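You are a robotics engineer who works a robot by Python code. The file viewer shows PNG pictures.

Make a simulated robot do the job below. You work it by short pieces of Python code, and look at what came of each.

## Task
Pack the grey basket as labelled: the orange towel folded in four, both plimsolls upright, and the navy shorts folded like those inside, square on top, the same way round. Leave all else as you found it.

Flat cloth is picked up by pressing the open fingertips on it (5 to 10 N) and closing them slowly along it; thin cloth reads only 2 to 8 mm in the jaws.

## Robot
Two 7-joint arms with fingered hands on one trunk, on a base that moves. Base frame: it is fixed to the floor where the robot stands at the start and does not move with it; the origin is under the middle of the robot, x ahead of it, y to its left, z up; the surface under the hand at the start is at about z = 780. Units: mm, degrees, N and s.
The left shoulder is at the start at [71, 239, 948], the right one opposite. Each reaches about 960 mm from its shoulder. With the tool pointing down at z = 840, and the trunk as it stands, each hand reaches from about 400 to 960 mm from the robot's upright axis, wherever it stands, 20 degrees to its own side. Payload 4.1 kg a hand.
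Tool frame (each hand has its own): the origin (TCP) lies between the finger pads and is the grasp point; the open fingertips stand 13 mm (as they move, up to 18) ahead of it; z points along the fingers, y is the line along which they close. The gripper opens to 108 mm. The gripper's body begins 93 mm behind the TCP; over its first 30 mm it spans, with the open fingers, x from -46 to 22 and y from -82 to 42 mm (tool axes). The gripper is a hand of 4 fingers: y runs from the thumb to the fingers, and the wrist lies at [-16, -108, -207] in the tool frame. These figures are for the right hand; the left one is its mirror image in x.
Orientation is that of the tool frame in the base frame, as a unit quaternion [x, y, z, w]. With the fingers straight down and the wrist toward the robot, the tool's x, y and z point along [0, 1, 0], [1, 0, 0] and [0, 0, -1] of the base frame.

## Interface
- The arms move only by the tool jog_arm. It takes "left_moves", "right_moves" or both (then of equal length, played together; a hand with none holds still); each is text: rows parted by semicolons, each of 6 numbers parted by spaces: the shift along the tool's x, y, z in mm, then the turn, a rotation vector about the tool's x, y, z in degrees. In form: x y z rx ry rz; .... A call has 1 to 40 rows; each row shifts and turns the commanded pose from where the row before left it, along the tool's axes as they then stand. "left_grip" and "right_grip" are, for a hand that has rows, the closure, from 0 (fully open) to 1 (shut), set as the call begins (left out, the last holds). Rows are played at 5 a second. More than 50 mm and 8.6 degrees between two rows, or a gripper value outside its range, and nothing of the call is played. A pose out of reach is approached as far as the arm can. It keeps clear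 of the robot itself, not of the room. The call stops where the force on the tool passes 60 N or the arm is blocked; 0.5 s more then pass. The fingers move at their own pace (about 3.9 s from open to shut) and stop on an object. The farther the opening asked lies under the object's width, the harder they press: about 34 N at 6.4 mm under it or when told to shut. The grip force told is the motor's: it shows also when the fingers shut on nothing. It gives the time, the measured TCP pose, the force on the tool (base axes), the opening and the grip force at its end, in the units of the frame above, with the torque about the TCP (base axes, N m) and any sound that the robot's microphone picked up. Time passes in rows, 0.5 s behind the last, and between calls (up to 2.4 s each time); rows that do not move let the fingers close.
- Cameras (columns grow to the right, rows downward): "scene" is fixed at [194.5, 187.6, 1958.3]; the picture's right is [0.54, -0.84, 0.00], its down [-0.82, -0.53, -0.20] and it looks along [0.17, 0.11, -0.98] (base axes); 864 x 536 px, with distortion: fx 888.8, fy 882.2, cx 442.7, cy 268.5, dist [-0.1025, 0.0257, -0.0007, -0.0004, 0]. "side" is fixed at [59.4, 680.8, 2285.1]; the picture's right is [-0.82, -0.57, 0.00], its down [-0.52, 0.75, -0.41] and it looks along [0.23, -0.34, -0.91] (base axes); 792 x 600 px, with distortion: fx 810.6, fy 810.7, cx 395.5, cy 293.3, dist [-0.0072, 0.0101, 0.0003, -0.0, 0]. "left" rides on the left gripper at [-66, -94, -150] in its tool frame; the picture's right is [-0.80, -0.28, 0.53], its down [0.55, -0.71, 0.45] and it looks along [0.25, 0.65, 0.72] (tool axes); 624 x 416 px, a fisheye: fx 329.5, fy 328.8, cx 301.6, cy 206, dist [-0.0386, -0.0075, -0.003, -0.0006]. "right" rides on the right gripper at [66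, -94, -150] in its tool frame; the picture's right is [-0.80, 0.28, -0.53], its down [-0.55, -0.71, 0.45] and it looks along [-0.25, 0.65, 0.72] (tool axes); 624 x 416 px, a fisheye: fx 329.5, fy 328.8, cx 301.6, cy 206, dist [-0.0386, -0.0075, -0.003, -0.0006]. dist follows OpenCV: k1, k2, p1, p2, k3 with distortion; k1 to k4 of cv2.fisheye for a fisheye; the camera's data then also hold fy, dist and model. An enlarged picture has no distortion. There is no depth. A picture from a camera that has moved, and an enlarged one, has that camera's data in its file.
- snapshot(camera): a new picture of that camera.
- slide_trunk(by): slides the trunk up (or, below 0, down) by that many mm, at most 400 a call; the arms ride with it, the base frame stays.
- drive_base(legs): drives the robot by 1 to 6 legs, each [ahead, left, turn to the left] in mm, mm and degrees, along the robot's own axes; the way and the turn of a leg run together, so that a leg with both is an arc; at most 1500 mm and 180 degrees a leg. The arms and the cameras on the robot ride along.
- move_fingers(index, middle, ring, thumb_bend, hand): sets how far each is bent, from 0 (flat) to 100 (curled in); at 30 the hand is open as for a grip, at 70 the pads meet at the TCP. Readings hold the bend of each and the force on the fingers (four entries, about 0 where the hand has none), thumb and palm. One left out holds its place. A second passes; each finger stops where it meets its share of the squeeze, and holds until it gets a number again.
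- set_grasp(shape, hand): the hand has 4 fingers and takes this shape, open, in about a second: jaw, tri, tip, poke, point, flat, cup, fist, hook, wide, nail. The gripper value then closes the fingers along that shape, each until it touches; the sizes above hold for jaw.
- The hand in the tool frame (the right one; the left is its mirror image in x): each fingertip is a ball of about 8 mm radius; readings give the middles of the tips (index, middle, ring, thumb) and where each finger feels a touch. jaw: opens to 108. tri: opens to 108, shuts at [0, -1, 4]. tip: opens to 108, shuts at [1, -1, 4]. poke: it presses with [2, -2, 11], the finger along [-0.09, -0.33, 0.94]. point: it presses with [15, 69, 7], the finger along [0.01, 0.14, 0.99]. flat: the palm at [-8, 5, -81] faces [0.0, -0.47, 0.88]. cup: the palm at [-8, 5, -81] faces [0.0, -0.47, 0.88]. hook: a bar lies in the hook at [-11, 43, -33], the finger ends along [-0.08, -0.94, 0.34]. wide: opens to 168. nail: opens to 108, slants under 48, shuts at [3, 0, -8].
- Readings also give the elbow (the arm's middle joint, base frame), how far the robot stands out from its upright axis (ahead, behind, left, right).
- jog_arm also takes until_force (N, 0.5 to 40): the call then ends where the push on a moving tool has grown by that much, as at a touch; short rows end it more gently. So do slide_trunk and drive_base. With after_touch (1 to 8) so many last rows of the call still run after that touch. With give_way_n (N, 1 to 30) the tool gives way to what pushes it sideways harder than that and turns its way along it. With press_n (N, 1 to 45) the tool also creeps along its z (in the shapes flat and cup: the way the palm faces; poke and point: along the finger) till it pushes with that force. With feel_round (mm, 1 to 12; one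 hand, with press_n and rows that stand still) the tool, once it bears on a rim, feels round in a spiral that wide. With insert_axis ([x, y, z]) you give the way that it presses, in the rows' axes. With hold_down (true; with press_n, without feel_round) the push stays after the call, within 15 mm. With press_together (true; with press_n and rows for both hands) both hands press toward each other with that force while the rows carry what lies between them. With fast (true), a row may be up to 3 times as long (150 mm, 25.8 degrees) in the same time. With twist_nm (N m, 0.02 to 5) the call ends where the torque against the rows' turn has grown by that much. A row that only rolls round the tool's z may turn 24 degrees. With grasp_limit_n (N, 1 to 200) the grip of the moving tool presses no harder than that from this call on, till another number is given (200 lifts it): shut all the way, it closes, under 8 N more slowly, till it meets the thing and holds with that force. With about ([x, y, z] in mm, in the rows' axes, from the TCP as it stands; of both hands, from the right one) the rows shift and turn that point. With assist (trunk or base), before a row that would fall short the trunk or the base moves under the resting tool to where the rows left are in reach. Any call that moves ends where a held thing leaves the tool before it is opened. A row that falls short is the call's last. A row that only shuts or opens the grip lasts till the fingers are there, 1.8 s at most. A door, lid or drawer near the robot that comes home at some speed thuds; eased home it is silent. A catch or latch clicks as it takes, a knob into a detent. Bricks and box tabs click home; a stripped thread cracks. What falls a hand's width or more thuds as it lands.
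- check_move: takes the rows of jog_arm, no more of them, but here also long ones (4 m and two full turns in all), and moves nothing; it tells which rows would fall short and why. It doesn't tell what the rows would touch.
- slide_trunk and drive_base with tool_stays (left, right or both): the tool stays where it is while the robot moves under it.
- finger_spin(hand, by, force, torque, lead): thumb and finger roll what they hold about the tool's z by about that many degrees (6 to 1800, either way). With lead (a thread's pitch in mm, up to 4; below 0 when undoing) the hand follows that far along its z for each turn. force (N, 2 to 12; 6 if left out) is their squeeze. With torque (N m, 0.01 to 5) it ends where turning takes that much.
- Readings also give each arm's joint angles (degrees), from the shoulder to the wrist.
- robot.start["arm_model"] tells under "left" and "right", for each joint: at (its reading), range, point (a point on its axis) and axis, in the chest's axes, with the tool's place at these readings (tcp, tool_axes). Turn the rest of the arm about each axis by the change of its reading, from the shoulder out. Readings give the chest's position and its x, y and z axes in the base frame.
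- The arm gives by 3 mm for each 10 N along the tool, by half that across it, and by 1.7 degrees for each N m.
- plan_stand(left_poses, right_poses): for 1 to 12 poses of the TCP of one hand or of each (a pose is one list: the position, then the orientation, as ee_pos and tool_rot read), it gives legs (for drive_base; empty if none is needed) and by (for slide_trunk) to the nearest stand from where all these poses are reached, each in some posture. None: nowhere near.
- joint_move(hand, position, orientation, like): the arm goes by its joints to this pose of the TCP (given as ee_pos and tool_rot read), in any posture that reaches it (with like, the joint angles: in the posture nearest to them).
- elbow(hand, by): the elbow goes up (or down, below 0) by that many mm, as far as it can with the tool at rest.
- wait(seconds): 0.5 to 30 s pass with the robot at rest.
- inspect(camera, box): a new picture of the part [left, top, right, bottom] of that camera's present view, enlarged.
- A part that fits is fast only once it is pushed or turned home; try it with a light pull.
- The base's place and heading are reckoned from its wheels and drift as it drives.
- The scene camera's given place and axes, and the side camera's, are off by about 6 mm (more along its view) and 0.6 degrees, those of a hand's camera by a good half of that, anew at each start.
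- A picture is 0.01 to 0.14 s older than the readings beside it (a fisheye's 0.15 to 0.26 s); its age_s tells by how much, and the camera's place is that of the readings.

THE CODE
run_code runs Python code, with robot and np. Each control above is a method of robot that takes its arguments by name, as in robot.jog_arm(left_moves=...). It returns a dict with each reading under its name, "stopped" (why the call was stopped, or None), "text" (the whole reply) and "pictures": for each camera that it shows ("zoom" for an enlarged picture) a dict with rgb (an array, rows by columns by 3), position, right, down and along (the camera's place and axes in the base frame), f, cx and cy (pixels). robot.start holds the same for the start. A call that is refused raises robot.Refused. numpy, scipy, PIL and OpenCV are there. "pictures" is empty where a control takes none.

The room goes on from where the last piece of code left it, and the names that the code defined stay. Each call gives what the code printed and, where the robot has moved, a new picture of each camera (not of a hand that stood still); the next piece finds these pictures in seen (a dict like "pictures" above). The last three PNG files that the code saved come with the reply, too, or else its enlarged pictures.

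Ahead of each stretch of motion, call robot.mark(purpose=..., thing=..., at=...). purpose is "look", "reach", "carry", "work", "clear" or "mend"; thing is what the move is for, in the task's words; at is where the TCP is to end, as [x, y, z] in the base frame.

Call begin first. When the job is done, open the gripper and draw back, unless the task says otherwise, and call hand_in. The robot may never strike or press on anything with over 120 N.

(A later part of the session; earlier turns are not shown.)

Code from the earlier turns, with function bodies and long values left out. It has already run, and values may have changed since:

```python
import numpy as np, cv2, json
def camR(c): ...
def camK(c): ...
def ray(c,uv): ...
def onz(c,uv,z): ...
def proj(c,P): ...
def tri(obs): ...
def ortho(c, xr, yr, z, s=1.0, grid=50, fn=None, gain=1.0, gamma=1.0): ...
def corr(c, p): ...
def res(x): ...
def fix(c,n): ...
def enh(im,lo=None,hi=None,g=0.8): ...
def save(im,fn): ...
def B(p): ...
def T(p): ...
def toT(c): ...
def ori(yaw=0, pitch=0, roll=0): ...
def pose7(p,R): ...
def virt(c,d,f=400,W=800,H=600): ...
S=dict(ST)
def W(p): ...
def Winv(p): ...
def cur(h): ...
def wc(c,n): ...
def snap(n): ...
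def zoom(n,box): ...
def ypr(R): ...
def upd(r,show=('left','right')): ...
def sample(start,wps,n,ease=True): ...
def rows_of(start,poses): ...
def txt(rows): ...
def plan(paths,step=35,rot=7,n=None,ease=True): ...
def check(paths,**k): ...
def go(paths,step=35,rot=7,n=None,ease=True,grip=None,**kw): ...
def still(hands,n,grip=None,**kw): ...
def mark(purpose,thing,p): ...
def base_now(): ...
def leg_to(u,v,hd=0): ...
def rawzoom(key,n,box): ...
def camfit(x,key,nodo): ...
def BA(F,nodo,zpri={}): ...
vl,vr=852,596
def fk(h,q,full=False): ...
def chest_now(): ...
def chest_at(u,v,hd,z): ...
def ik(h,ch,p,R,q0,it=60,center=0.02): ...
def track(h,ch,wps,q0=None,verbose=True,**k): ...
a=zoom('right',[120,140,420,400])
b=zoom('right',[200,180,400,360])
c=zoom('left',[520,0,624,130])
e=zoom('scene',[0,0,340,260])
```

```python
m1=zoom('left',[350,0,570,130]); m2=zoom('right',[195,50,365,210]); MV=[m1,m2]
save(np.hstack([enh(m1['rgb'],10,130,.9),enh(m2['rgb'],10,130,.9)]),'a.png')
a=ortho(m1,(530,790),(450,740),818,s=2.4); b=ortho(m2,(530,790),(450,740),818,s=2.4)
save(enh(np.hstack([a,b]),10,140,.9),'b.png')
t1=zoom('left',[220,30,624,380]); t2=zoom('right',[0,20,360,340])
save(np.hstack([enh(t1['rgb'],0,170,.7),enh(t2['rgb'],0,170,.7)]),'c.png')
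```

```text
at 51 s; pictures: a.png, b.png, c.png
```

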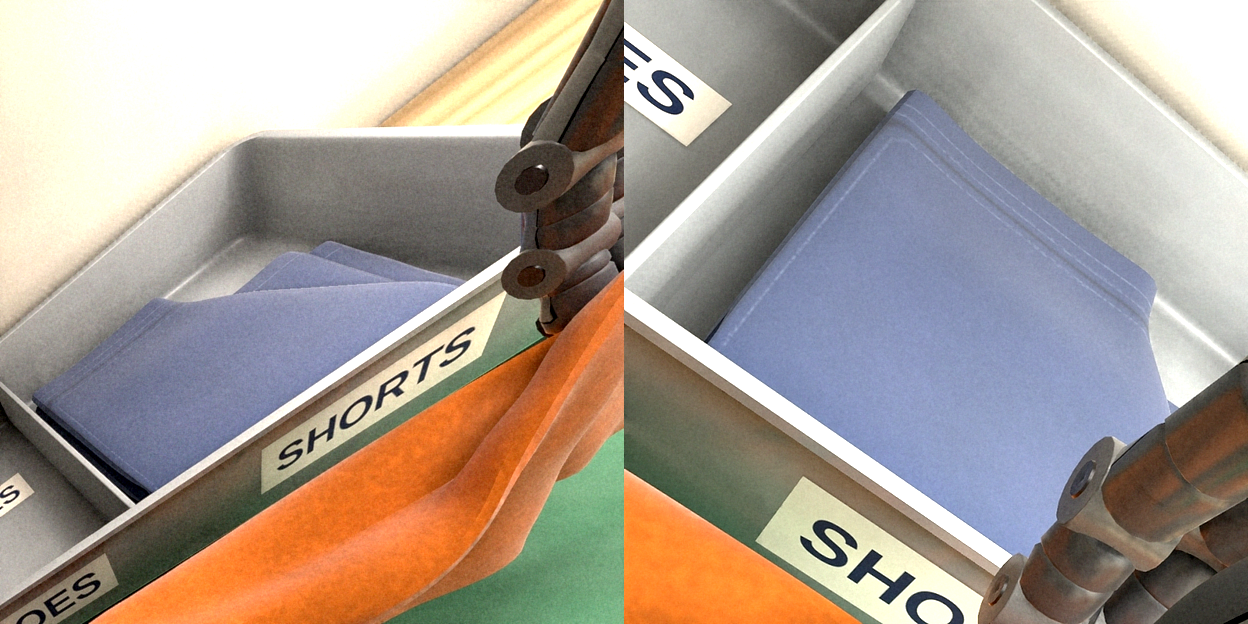

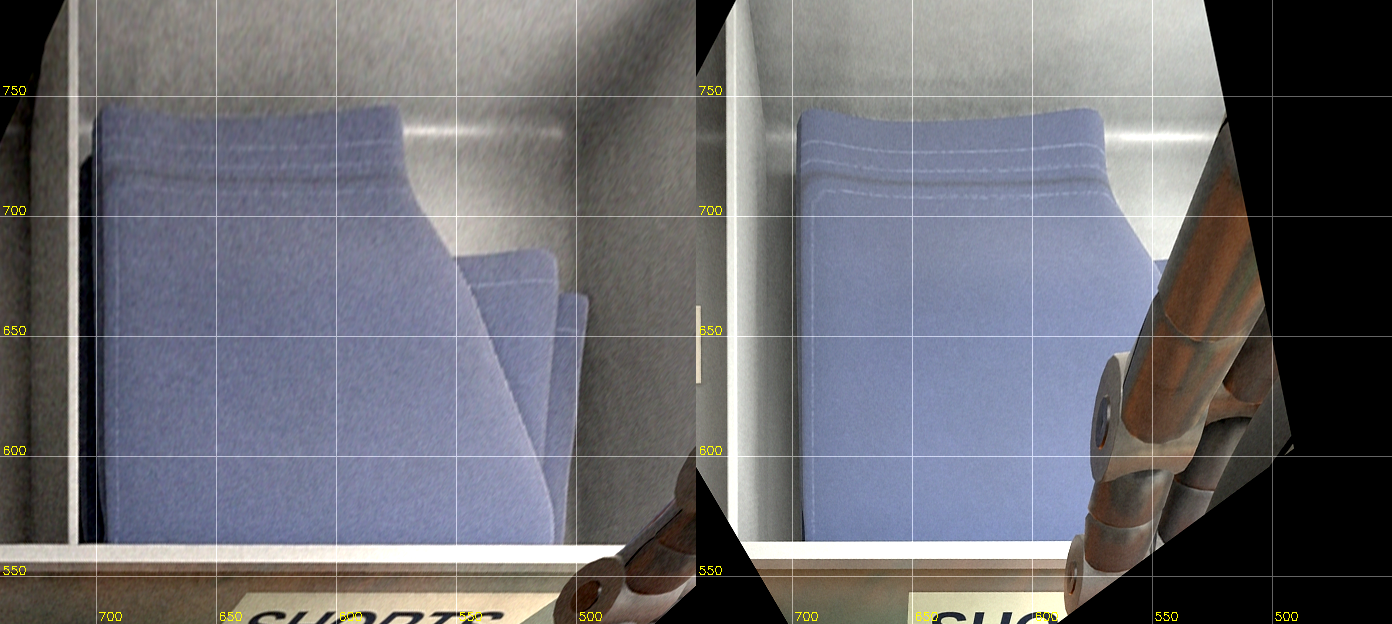

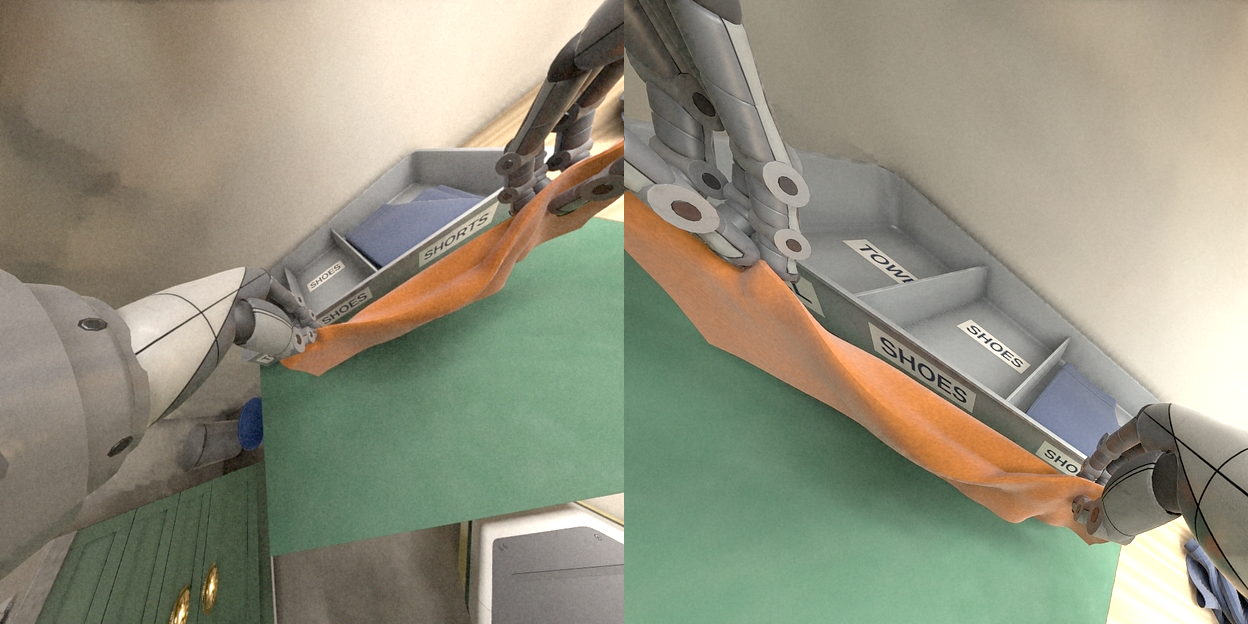

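```python
mark('work','orange towel',(305,vl+4,814))
go({'left':[((410,vl+3,897),ori(0,6)),((370,vl+4,863),ori(0,14)),((330,vl+4,831),ori(0,22)),((305,vl+4,814),ori(0,27))],
    'right':[((412,vr-3,882),ori(0,6)),((376,vr-4,853),ori(0,14)),((338,vr-4,826),ori(0,22)),((314,vr-4,814),ori(0,27))]},step=12)
e=zoom('scene',[0,0,340,300]); ortho(e,(230,560),(480,960),790,s=2,fn='c.png')
cr=snap('right'); cl=snap('left')
a=ortho(cl,(230,560),(480,960),790,s=1.5,grid=50,gain=1.2,gamma=.8); b=ortho(cr,(230,560),(480,960),790,s=1.5,grid=50,gain=1.2,gamma=.8)
save(np.hstack([a,b]),'o1.png')
```

```text
t 55.2 stopped: None
  > left joints allow a turn about the tool's z of: [130.0, -70.0]
  > right joints allow a turn about the tool's z of: [330.0, -10.0]
  left [304.8 856.7 813.5] ypr [-0.  26.8  0.2] F [-0.7, 1.4, 2.2] open 5.0 gf 34.0 ff [0.0, 0.0, 0.1, 0.0, 0.1, 0.1] elb [  10. 1170.  838.]
  right [313.8 592.7 813.9] ypr [-0.  27.1 -0.1] F [1.8, -1.8, -1.5] open 21.6 gf 15.3 ff [0.0, 0.1, 0.0, 0.0, 0.0, 0.0] elb [ 252.  444. 1230.]
at 55 s; pictures: scene, right, left, side, c.png, o1.png
```

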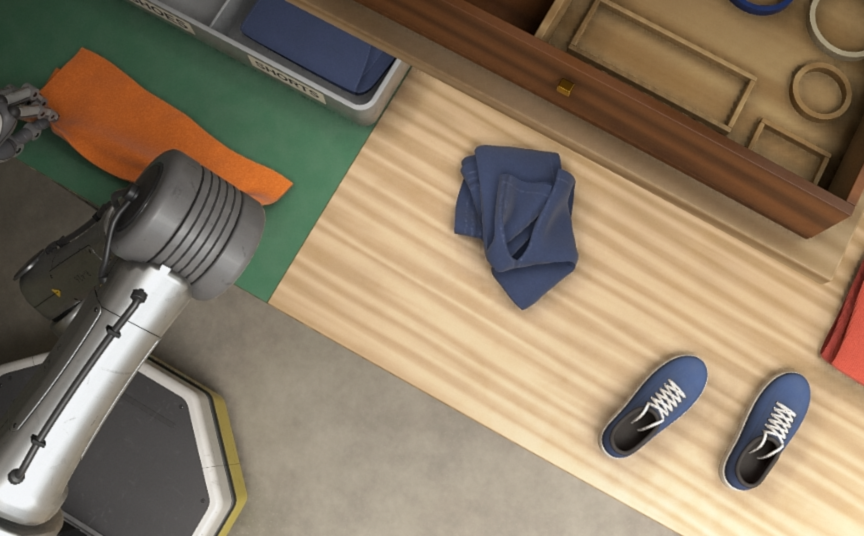

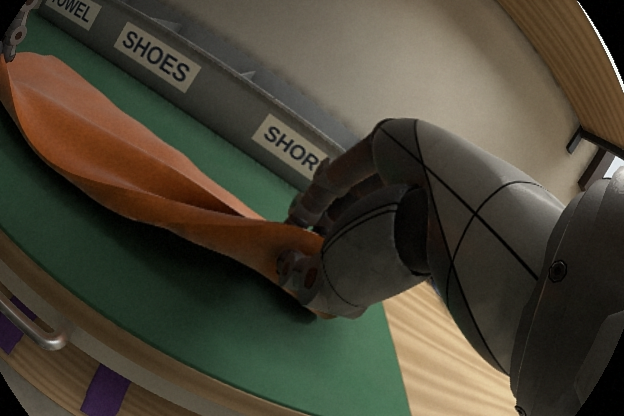

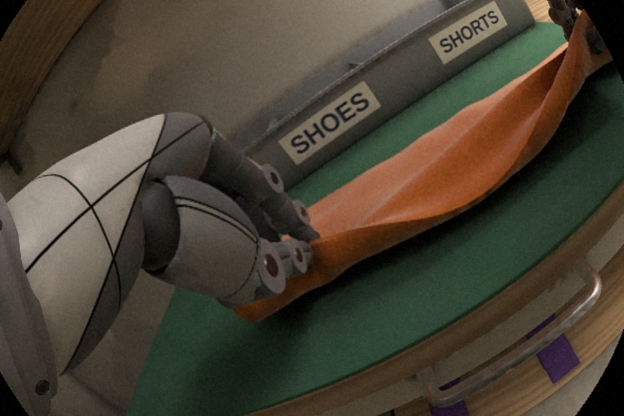

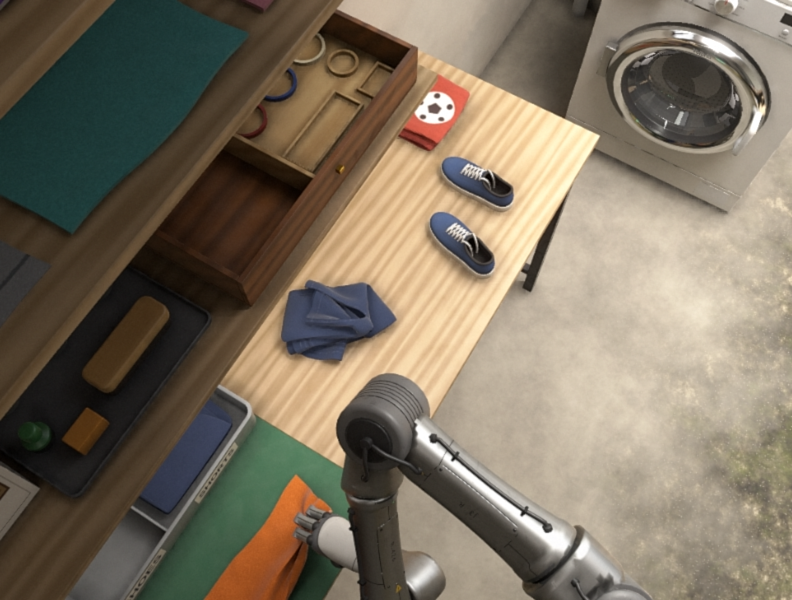

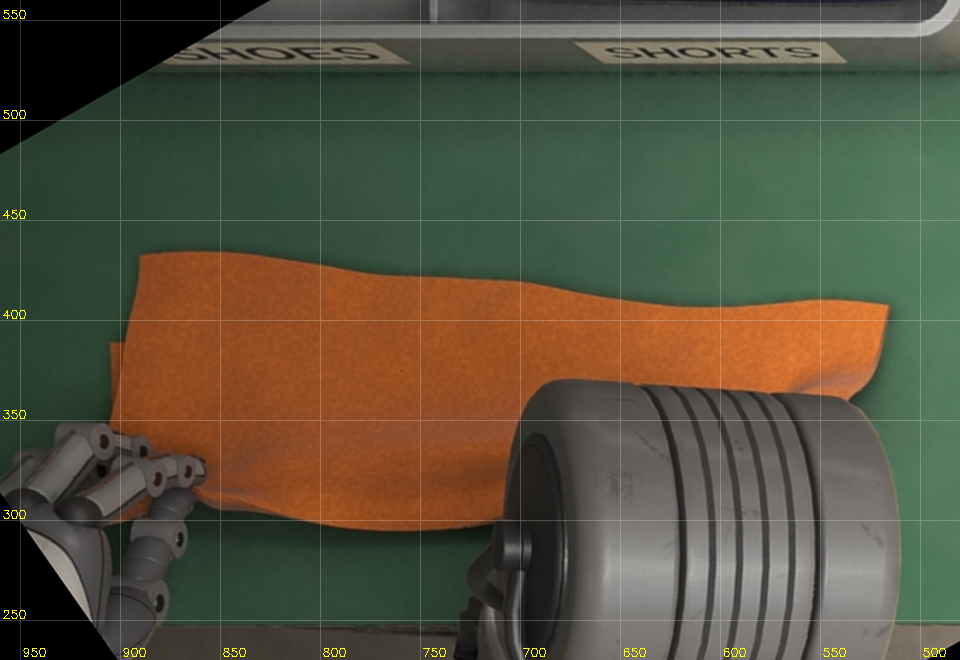

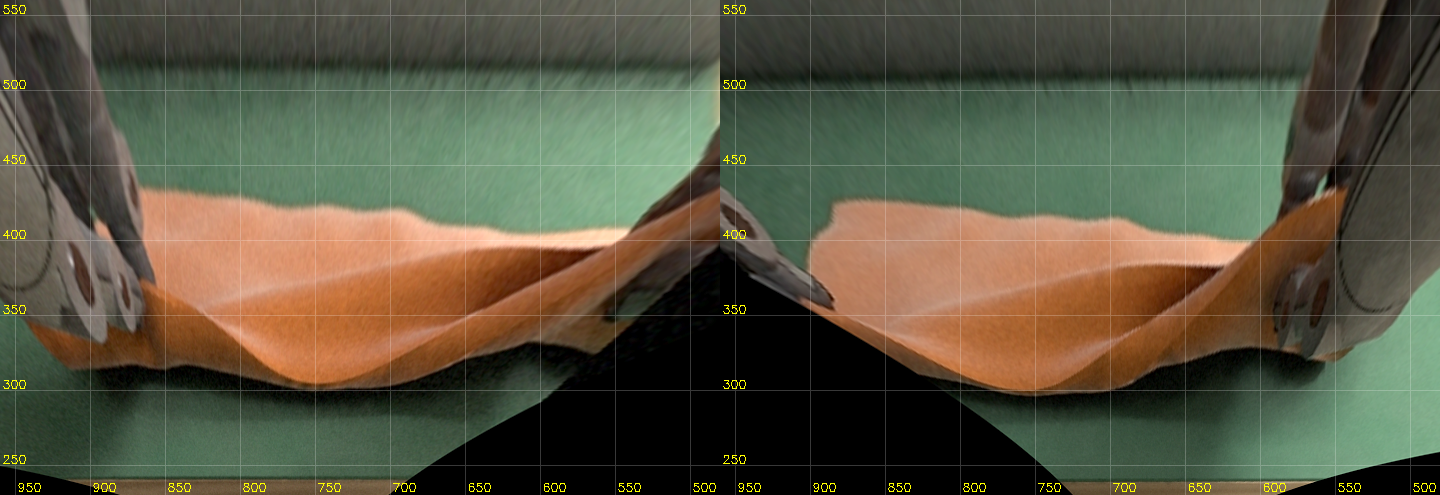

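```python
a=zoom('scene',[0,30,130,170]); b=zoom('side',[240,460,380,600]); save(a['rgb'],'a.png'); save(b['rgb'],'b.png')
t1=zoom('left',[200,170,400,350]); t2=zoom('right',[0,20,200,240])
save(np.hstack([enh(t1['rgb'],0,150,.65),enh(t2['rgb'],0,170,.65)]),'c.png')
```

```text
at 55 s; pictures: a.png, b.png, c.png
```

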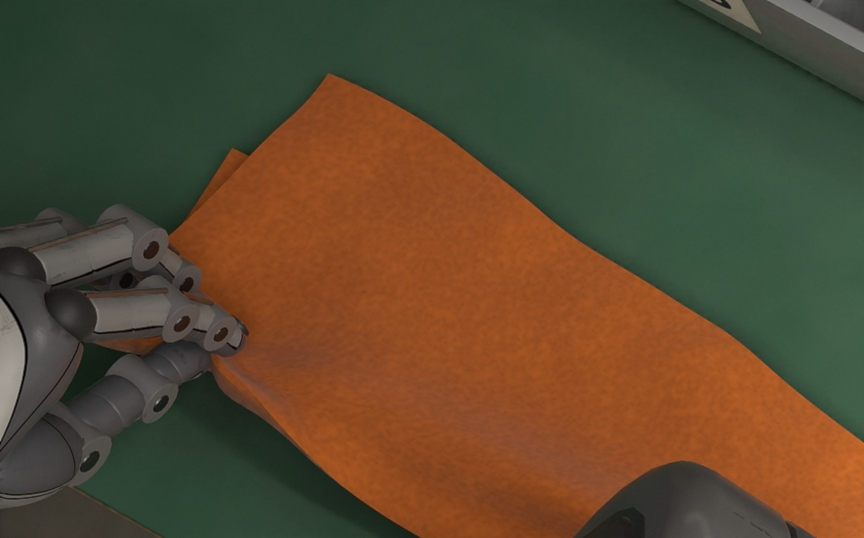

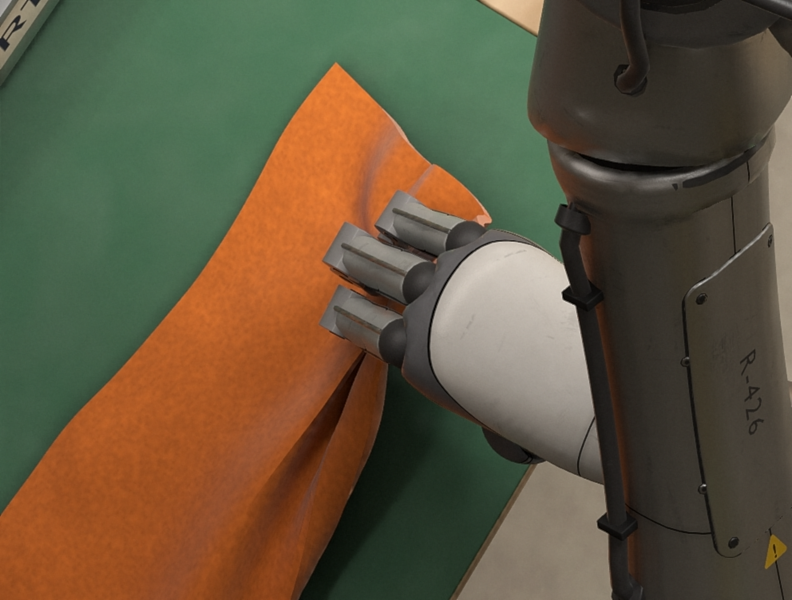

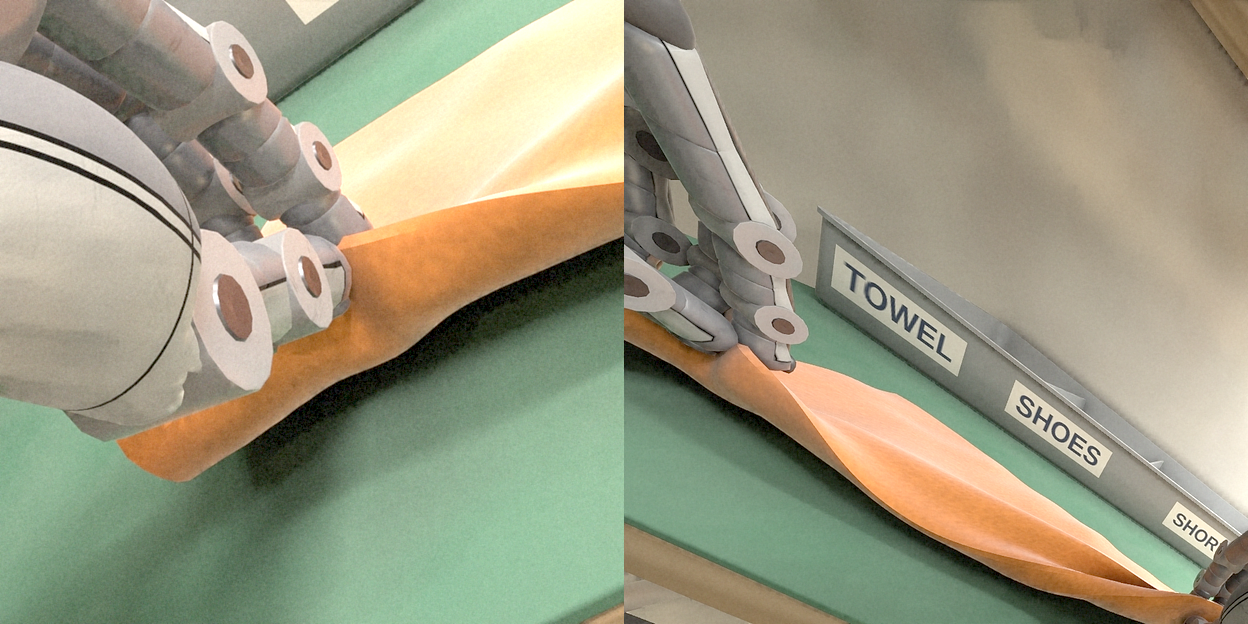

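```python
mark('clear','orange towel',(300,vl+4,890))
go({'left':[((301,vl+4,819),ori(0,27))],'right':[((310,vr-4,819),ori(0,27))]},n=5,grip=0.58)
go({'left':[((292,vl+4,845),ori(0,22)),((320,vl+4,900),ori(0,0))],'right':[((300,vr-4,845),ori(0,22)),((320,vr-4,900),ori(0,0))]},step=25)
def views(xr,yr,z,s=1.5,cams=('scene','side','left','right'),grid=50,fn='o1.png',cols=2,gain=1.15,gamma=.8):
    ims=[]; out={}
    for n in cams:
        c=snap(n)
        if n in('scene','side'):
            uv=proj(c,[(x,y,z) for x in xr for y in yr]); Hh,Ww=c['rgb'].shape[:2]
            bx=[max(0,uv[:,0].min()),max(0,uv[:,1].min()),min(Ww,uv[:,0].max()),min(Hh,uv[:,1].max())]
            if bx[2]-bx[0]>20 and bx[3]-bx[1]>20: c=zoom(n,bx)
        out[n]=c; ims.append(ortho(c,xr,yr,z,s=s,grid=grid,gain=gain,gamma=gamma))
    while len(ims)%cols: ims.append(np.zeros_like(ims[0]))
    save(np.vstack([np.hstack(ims[i:i+cols]) for i in range(0,len(ims),cols)]),fn); return out
vv=views((230,520),(480,960),790)
```

```text
t 57.0 stopped: None
  > left joints allow a turn about the tool's z of: [330.0, -70.0]
  > right joints allow a turn about the tool's z of: [330.0, 0.0]
  left [301.5 856.1 819. ] ypr [ 0.  27.5 -0.1] F [-1.7, 1.6, 1.1] open 47.0 gf 0.1 ff [0.0, 0.0, 0.0, 0.0, 0.0, 0.1] elb [   9. 1170.  837.]
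  right [309.8 592.2 818.7] ypr [ 0.2 26.8  0.1] F [1.3, -1.2, -1.4] open 46.2 gf 0.0 ff [0.1, 0.0, 0.0, 0.0, 0.0, 0.0] elb [ 250.  442. 1234.]
t 58.5 stopped: None
  > left joints allow a turn about the tool's z of: [260.0, -70.0]
  > right joints allow a turn about the tool's z of: [360.0, -130.0]
  left [320.6 855.4 900.1] ypr [ 0.  -0.5 -0.1] F [0.2, 0.7, 1.4] open 47.0 gf 0.1 ff [0.1, 0.0, 0.0, 0.0, 0.1, 0.0] elb [ 131. 1132.  905.]
  right [320.2 590.9 900.3] ypr [ 0. -0.  0.] F [0.8, -2.0, -1.2] open 45.4 gf 0.2 ff [0.0, 0.1, 0.1, 0.0, 0.0, 0.1] elb [ 170.  381. 1378.]
at 58 s; pictures: scene, right, left, side, o1.png
```

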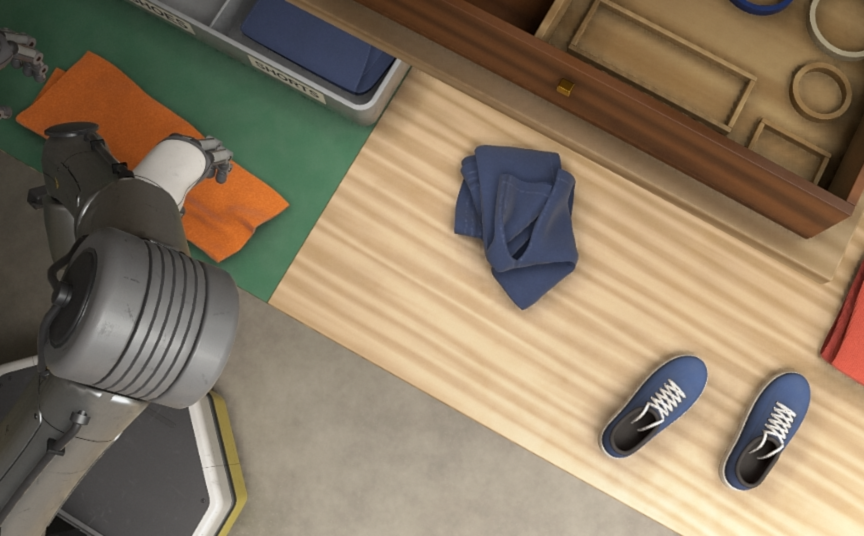

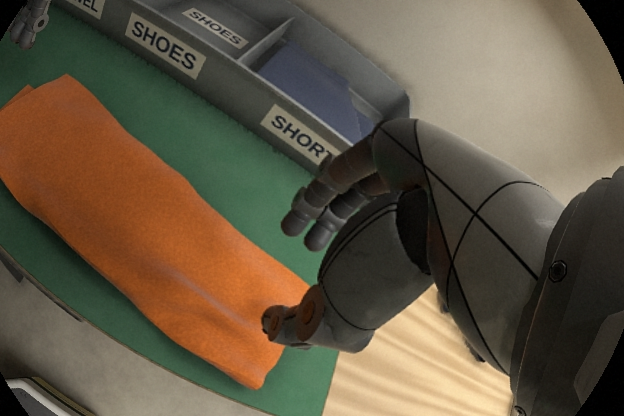

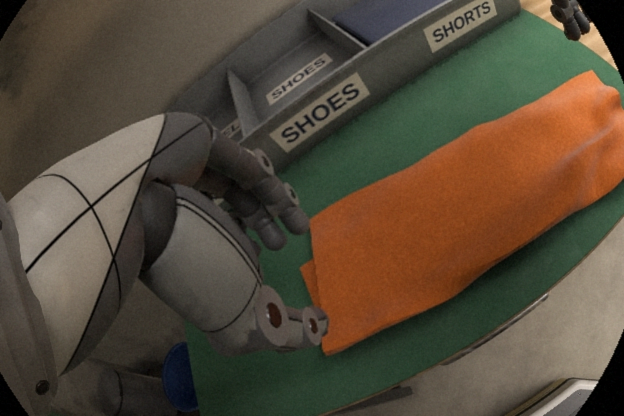

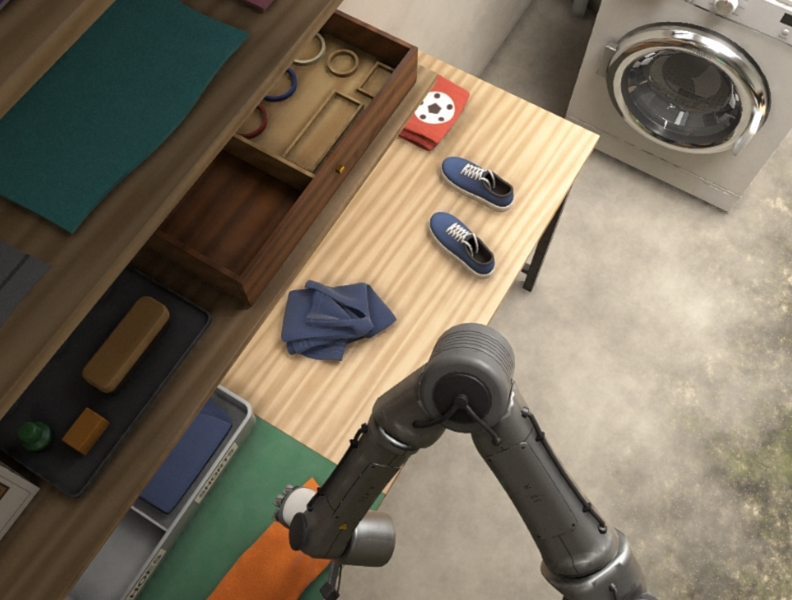

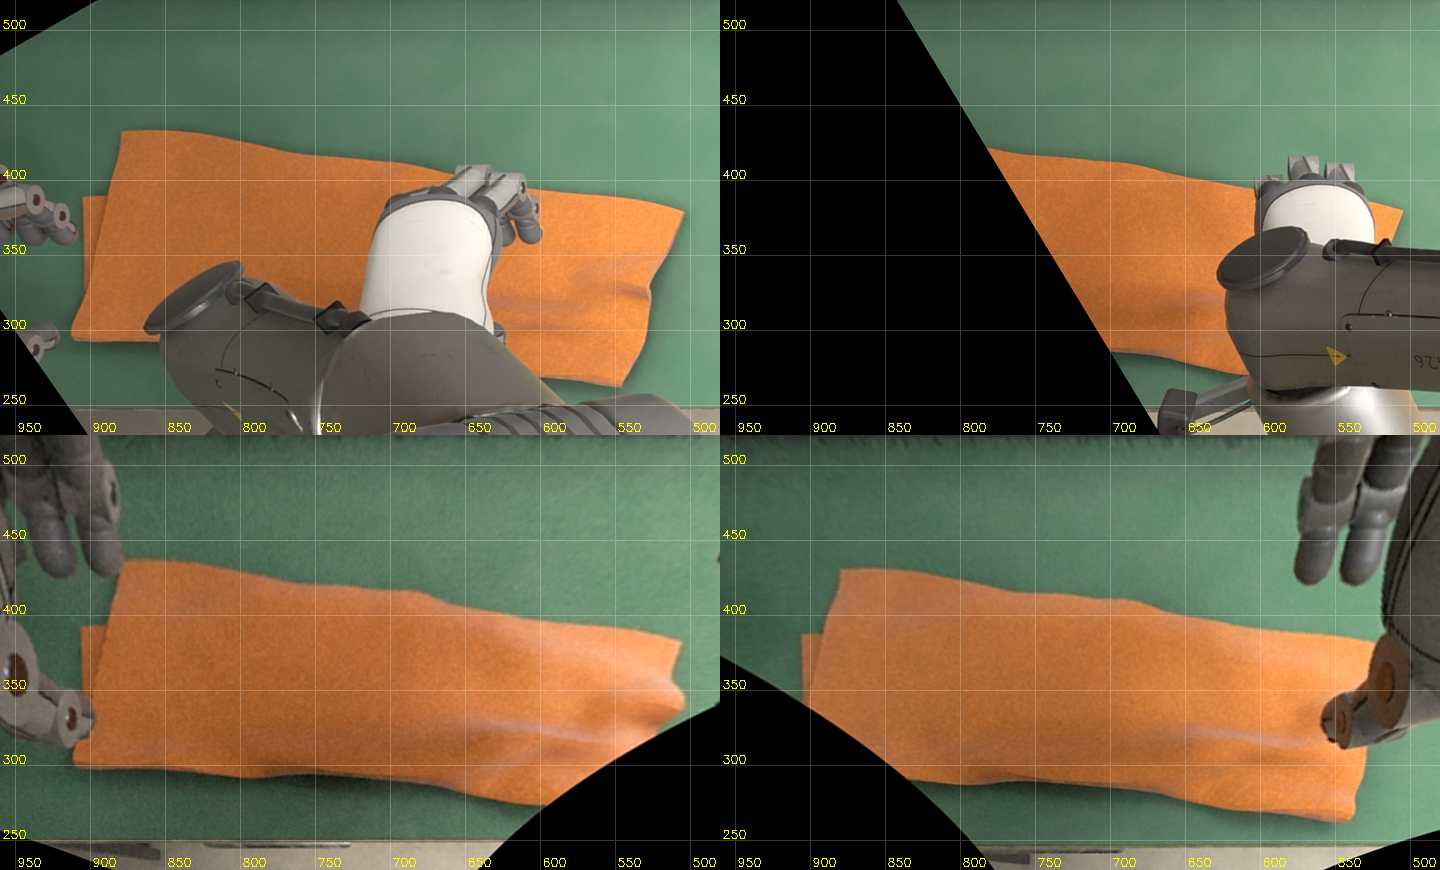

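```python
a=zoom('scene',[180,160,310,275]); save(enh(a['rgb'],0,200,.8),'a.png')
t1=zoom('left',[480,50,624,230]); t2=zoom('right',[130,230,350,410])
save(np.hstack([enh(t1['rgb'],0,230,1),enh(t2['rgb'],0,230,1)]),'b.png')
g=ortho(vv['left'],(230,480),(480,960),790,s=2.5,grid=0)[...,0].astype(float); g2=ortho(vv['right'],(230,480),(480,960),790,s=2.5,grid=0)[...,0].astype(float)
def hp(g):
    return np.clip(128+6*(cv2.GaussianBlur(g,(0,0),4)-cv2.GaussianBlur(g,(0,0),30)),0,255).astype(np.uint8)
save(np.vstack([hp(g),hp(g2)]),'c.png')
```

```text
at 58 s; pictures: a.png, b.png, c.png
```

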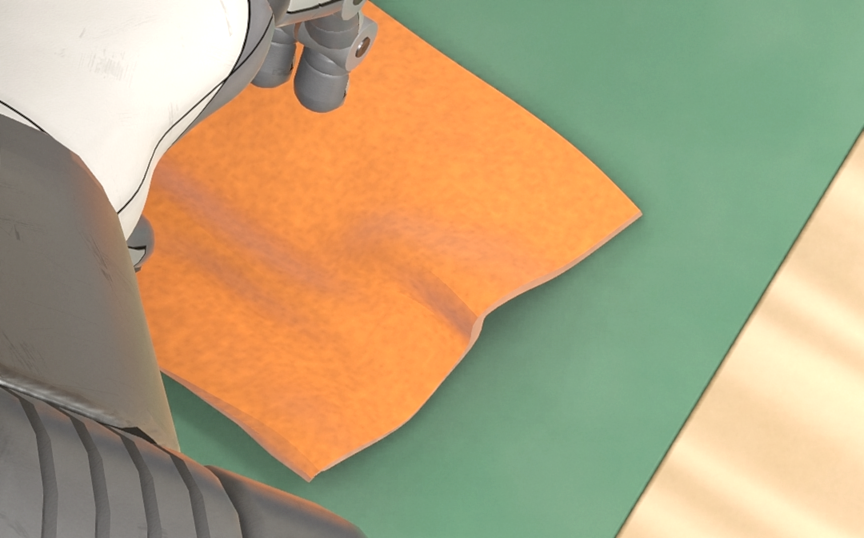

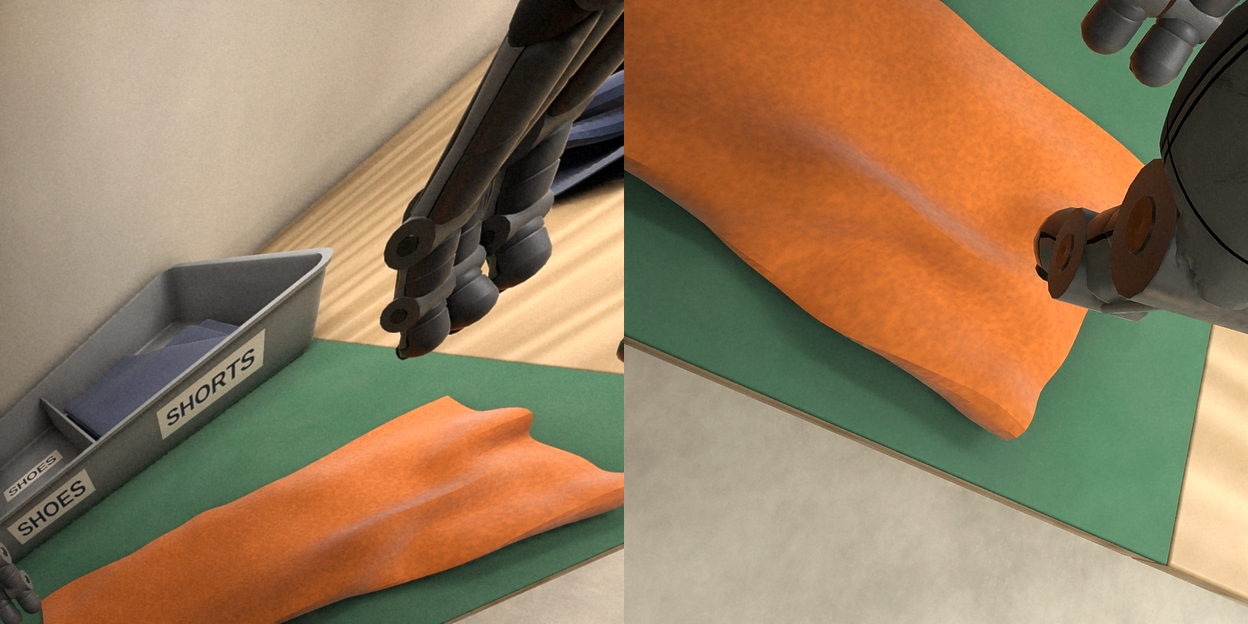

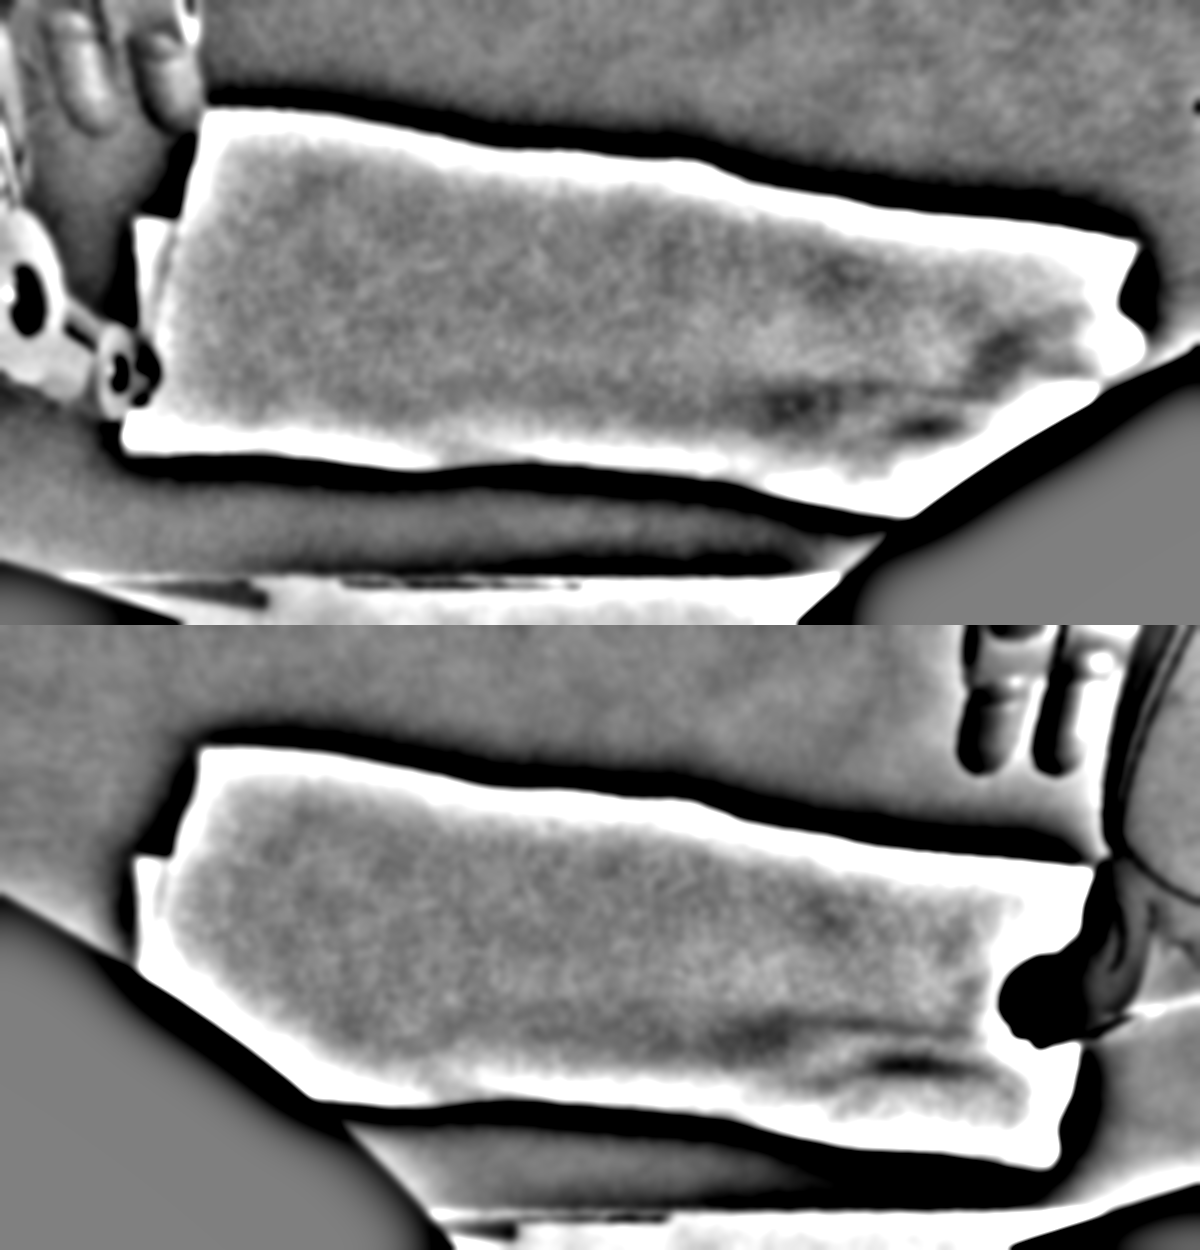

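```python
import io,contextlib
def chk(paths,**k):
    rs=plan(paths,**k); t=robot.check_move(**{h+'_moves':txt(r) for h,r in rs.items()})['text']
    print(len(list(rs.values())[0]),'rows:',[l for l in t.split('\n') if 'fingertips' not in l])
gl=((401,858,797),ori(0)); gr=((354,531,797),ori(-15))
chk({'left':[((401,858,830),ori()),gl,((370,870,900),ori()),((400,885,1025),ori()),((455,885,1025),ori()),((325,885,900),ori()),((435,885,808),ori())],
     'right':[((354,531,830),ori(-15)),gr,((345,540,900),ori(-10)),((400,550,1025),ori()),((455,550,1025),ori()),((325,550,900),ori()),((435,550,808),ori())]},n=40)
print(S['right_joint angles'],S['left_joint angles'])
```

```text
40 rows: ['every row is in reach']
[123.7, 47.9, -127.5, 123.9, -122.5, 47.3, -64.9] [40.4, 34.5, -41.7, 138.2, 27.1, -115.5, 68.9]
at 58 s; pictures: scene, side
```

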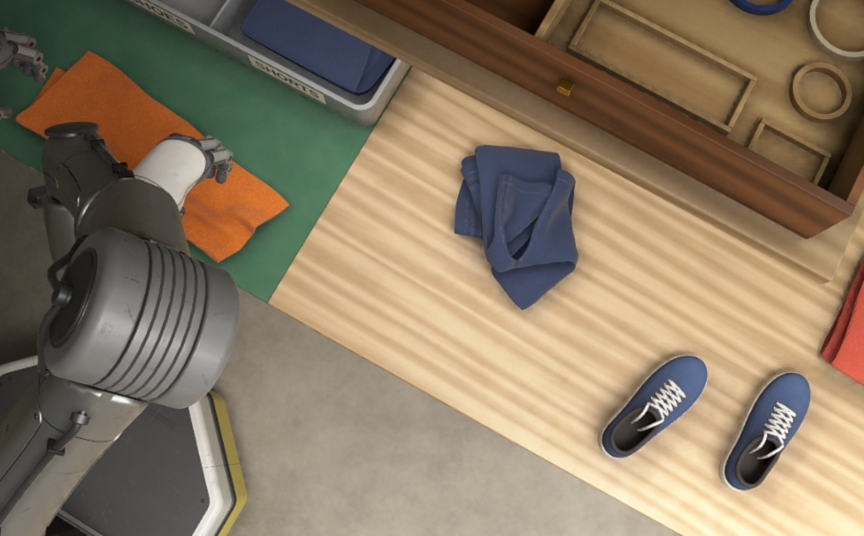

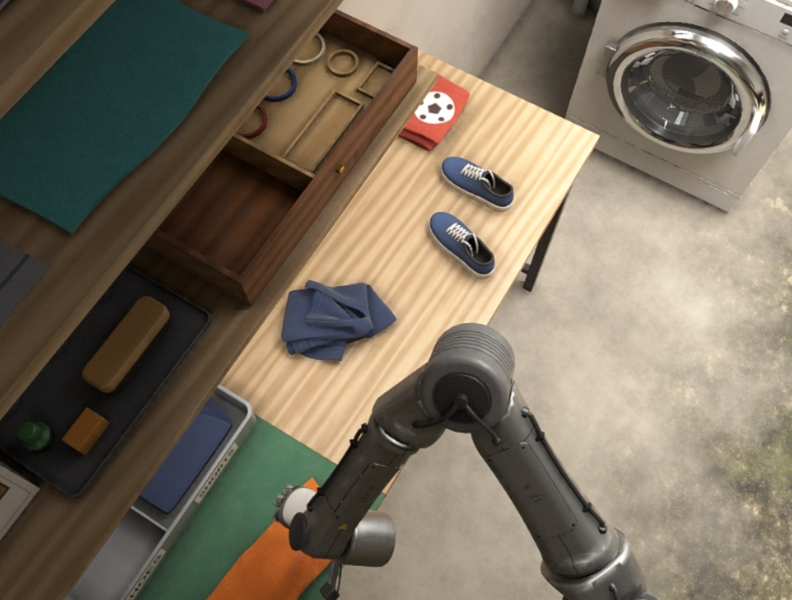

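```python
mark('mend','orange towel',gl[0])
go({'left':[((396,858,840),ori()),((401,858,800),ori())],'right':[((350,536,840),ori(-15)),((354,531,800),ori(-15))]},step=22,grip=0.66)
still(['left','right'],6,press_n=6)
print(S['left_fingertips'],S['right_fingertips'])
a=zoom('right',[200,180,400,360]); b=zoom('left',[200,160,400,340])
save(np.hstack([enh(b['rgb'],0,200,.8),enh(a['rgb'],0,200,.8)]),'a.png')
```

```text
t 60.5 stopped: None
  > left joints allow a turn about the tool's z of: [240.0, -90.0]
  > right joints allow a turn about the tool's z of: [360.0, -130.0]
  left [401.4 858.1 800.4] ypr [-0.1  0.   0.2] F [-0.5, 1.7, 1.0] open 36.4 gf 0.0 ff [0.0, 0.1, 0.1, 0.1, 0.0, 0.0] elb [ 121. 1152.  908.]
  right [353.8 531.8 800.5] ypr [-15.   -0.    0.2] F [-0.5, -1.9, -0.4] open 37.0 gf 0.1 ff [0.0, 0.1, 0.0, 0.1, 0.0, 0.0] elb [ 211.  354. 1282.]
t 62.2 stopped: None
  > left joints allow a turn about the tool's z of: [240.0, -90.0]
  > right joints allow a turn about the tool's z of: [300.0, -130.0]
  left [400.  858.2 796.4] ypr [-0.1 -0.   0. ] F [-2.2, 1.7, 4.4] open 29.1 gf 4.3 ff [0.1, 0.0, 0.0, 0.0, 0.0, 0.0] elb [ 119. 1152.  906.]
  right [353.8 531.7 795.8] ypr [-15.1   0.1   0.1] F [-0.4, -1.7, 6.5] open 36.1 gf 0.1 ff [0.0, 0.0, 0.0, 0.0, 0.0, 0.1] elb [ 213.  354. 1277.]
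[[-8.1, 17.9, 3.2], [10.3, 20.0, 2.4], [26.8, 19.2, -0.4], [0.5, -16.8, 1.2]] [[8.7, 25.8, 4.1], [-10.3, 26.0, 3.9], [-27.3, 27.9, -0.3], [-2.5, -27.0, 3.6]]
at 62 s; pictures: scene, right, left, side, a.png
```

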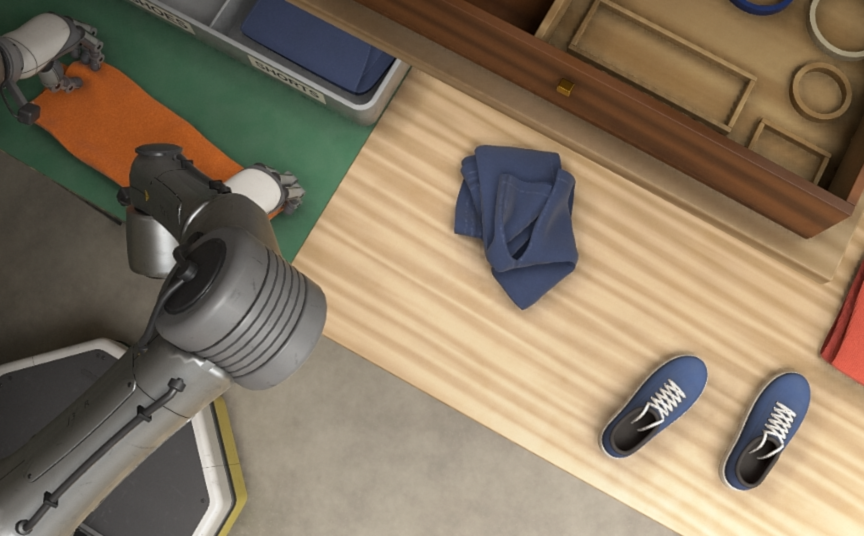

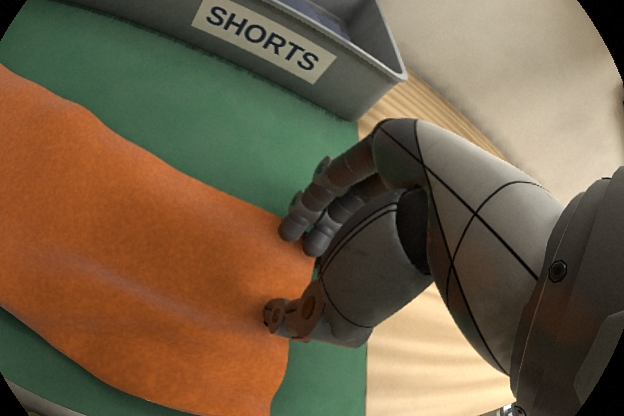

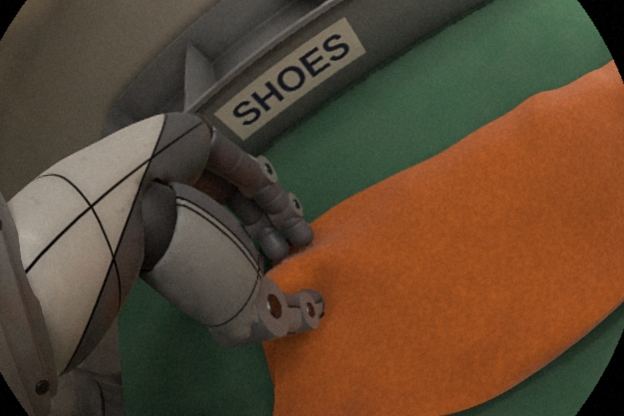

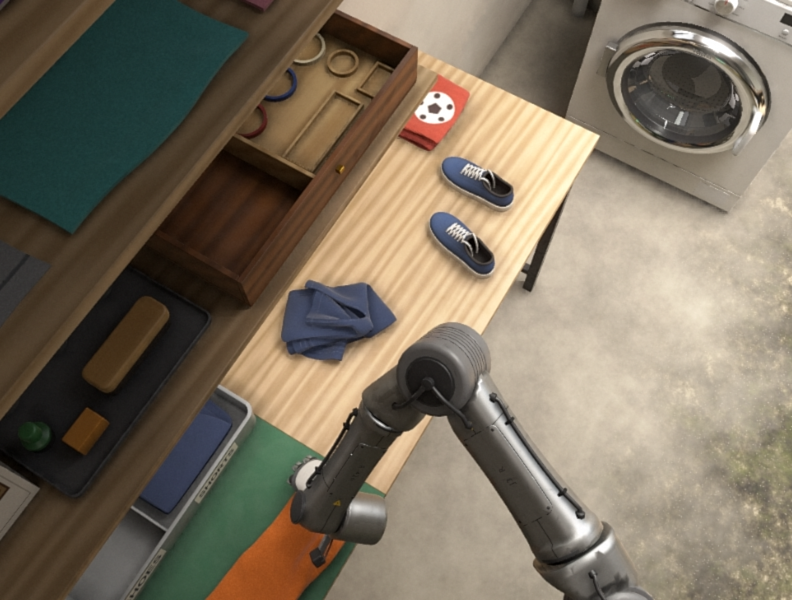

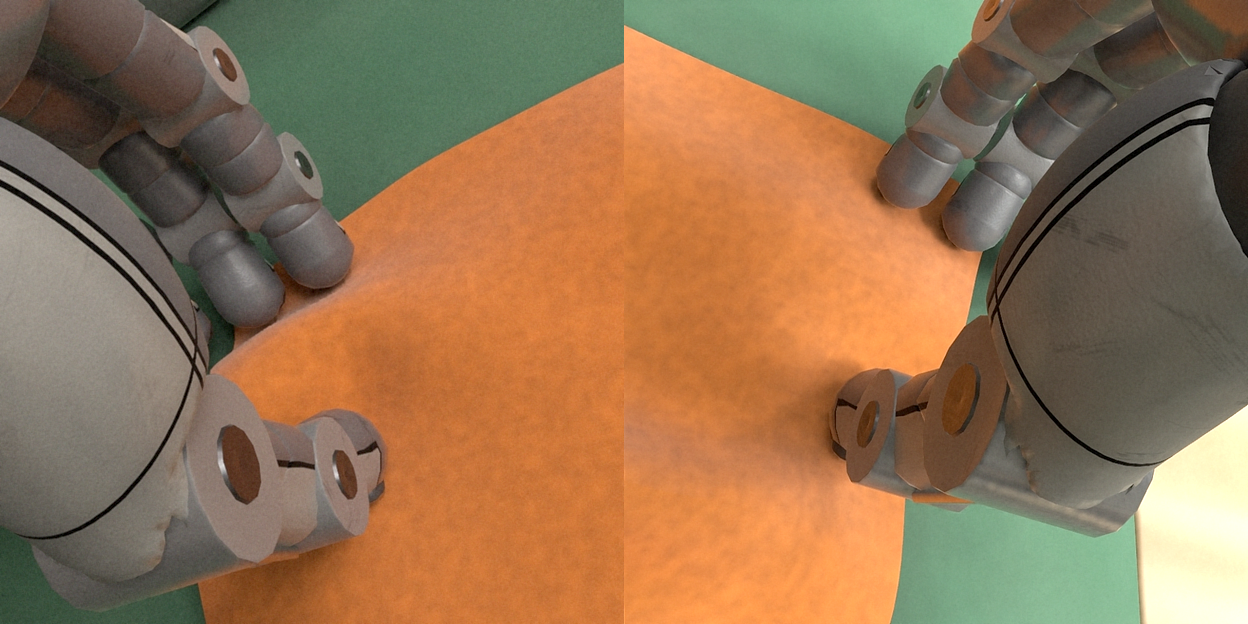

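```python
still(['left','right'],6,grip=1.0,press_n=6,grasp_limit_n=15)
print(S['left_fingertips'],S['right_fingertips'])
def pinchview(fn='a.png',hands=('left','right'),hi=200):
    save(np.hstack([enh(zoom(h,[200,170,400,350])['rgb'],0,hi,.75) for h in hands]),fn)
pinchview()
```

```text
t 65.7 stopped: None
  > left joints allow a turn about the tool's z of: [240.0, -90.0]
  > right joints allow a turn about the tool's z of: [300.0, -130.0]
  left [400.7 858.1 796.7] ypr [-0.1  0.2 -0.1] F [1.3, 1.0, 5.9] open 7.6 gf 14.8 ff [0.1, 0.0, 0.1, 0.0, 0.1, 0.0] elb [ 119. 1152.  906.]
  right [353.1 531.7 795.7] ypr [-15.1  -0.    0.2] F [-3.8, -3.3, 6.6] open 0.0 gf 14.7 ff [0.0, 0.0, 0.0, 0.0, 0.0, 0.1] elb [ 213.  354. 1277.]
[[-9.0, 12.0, 3.7], [9.4, 9.6, 4.4], [27.3, 6.0, 0.1], [-2.2, -6.4, 0.8]] [[8.7, -0.7, 2.3], [-10.7, -0.9, 3.8], [-26.5, 0.6, 0.5], [-0.5, -16.1, 2.7]]
at 66 s; pictures: scene, right, left, side, a.png
```

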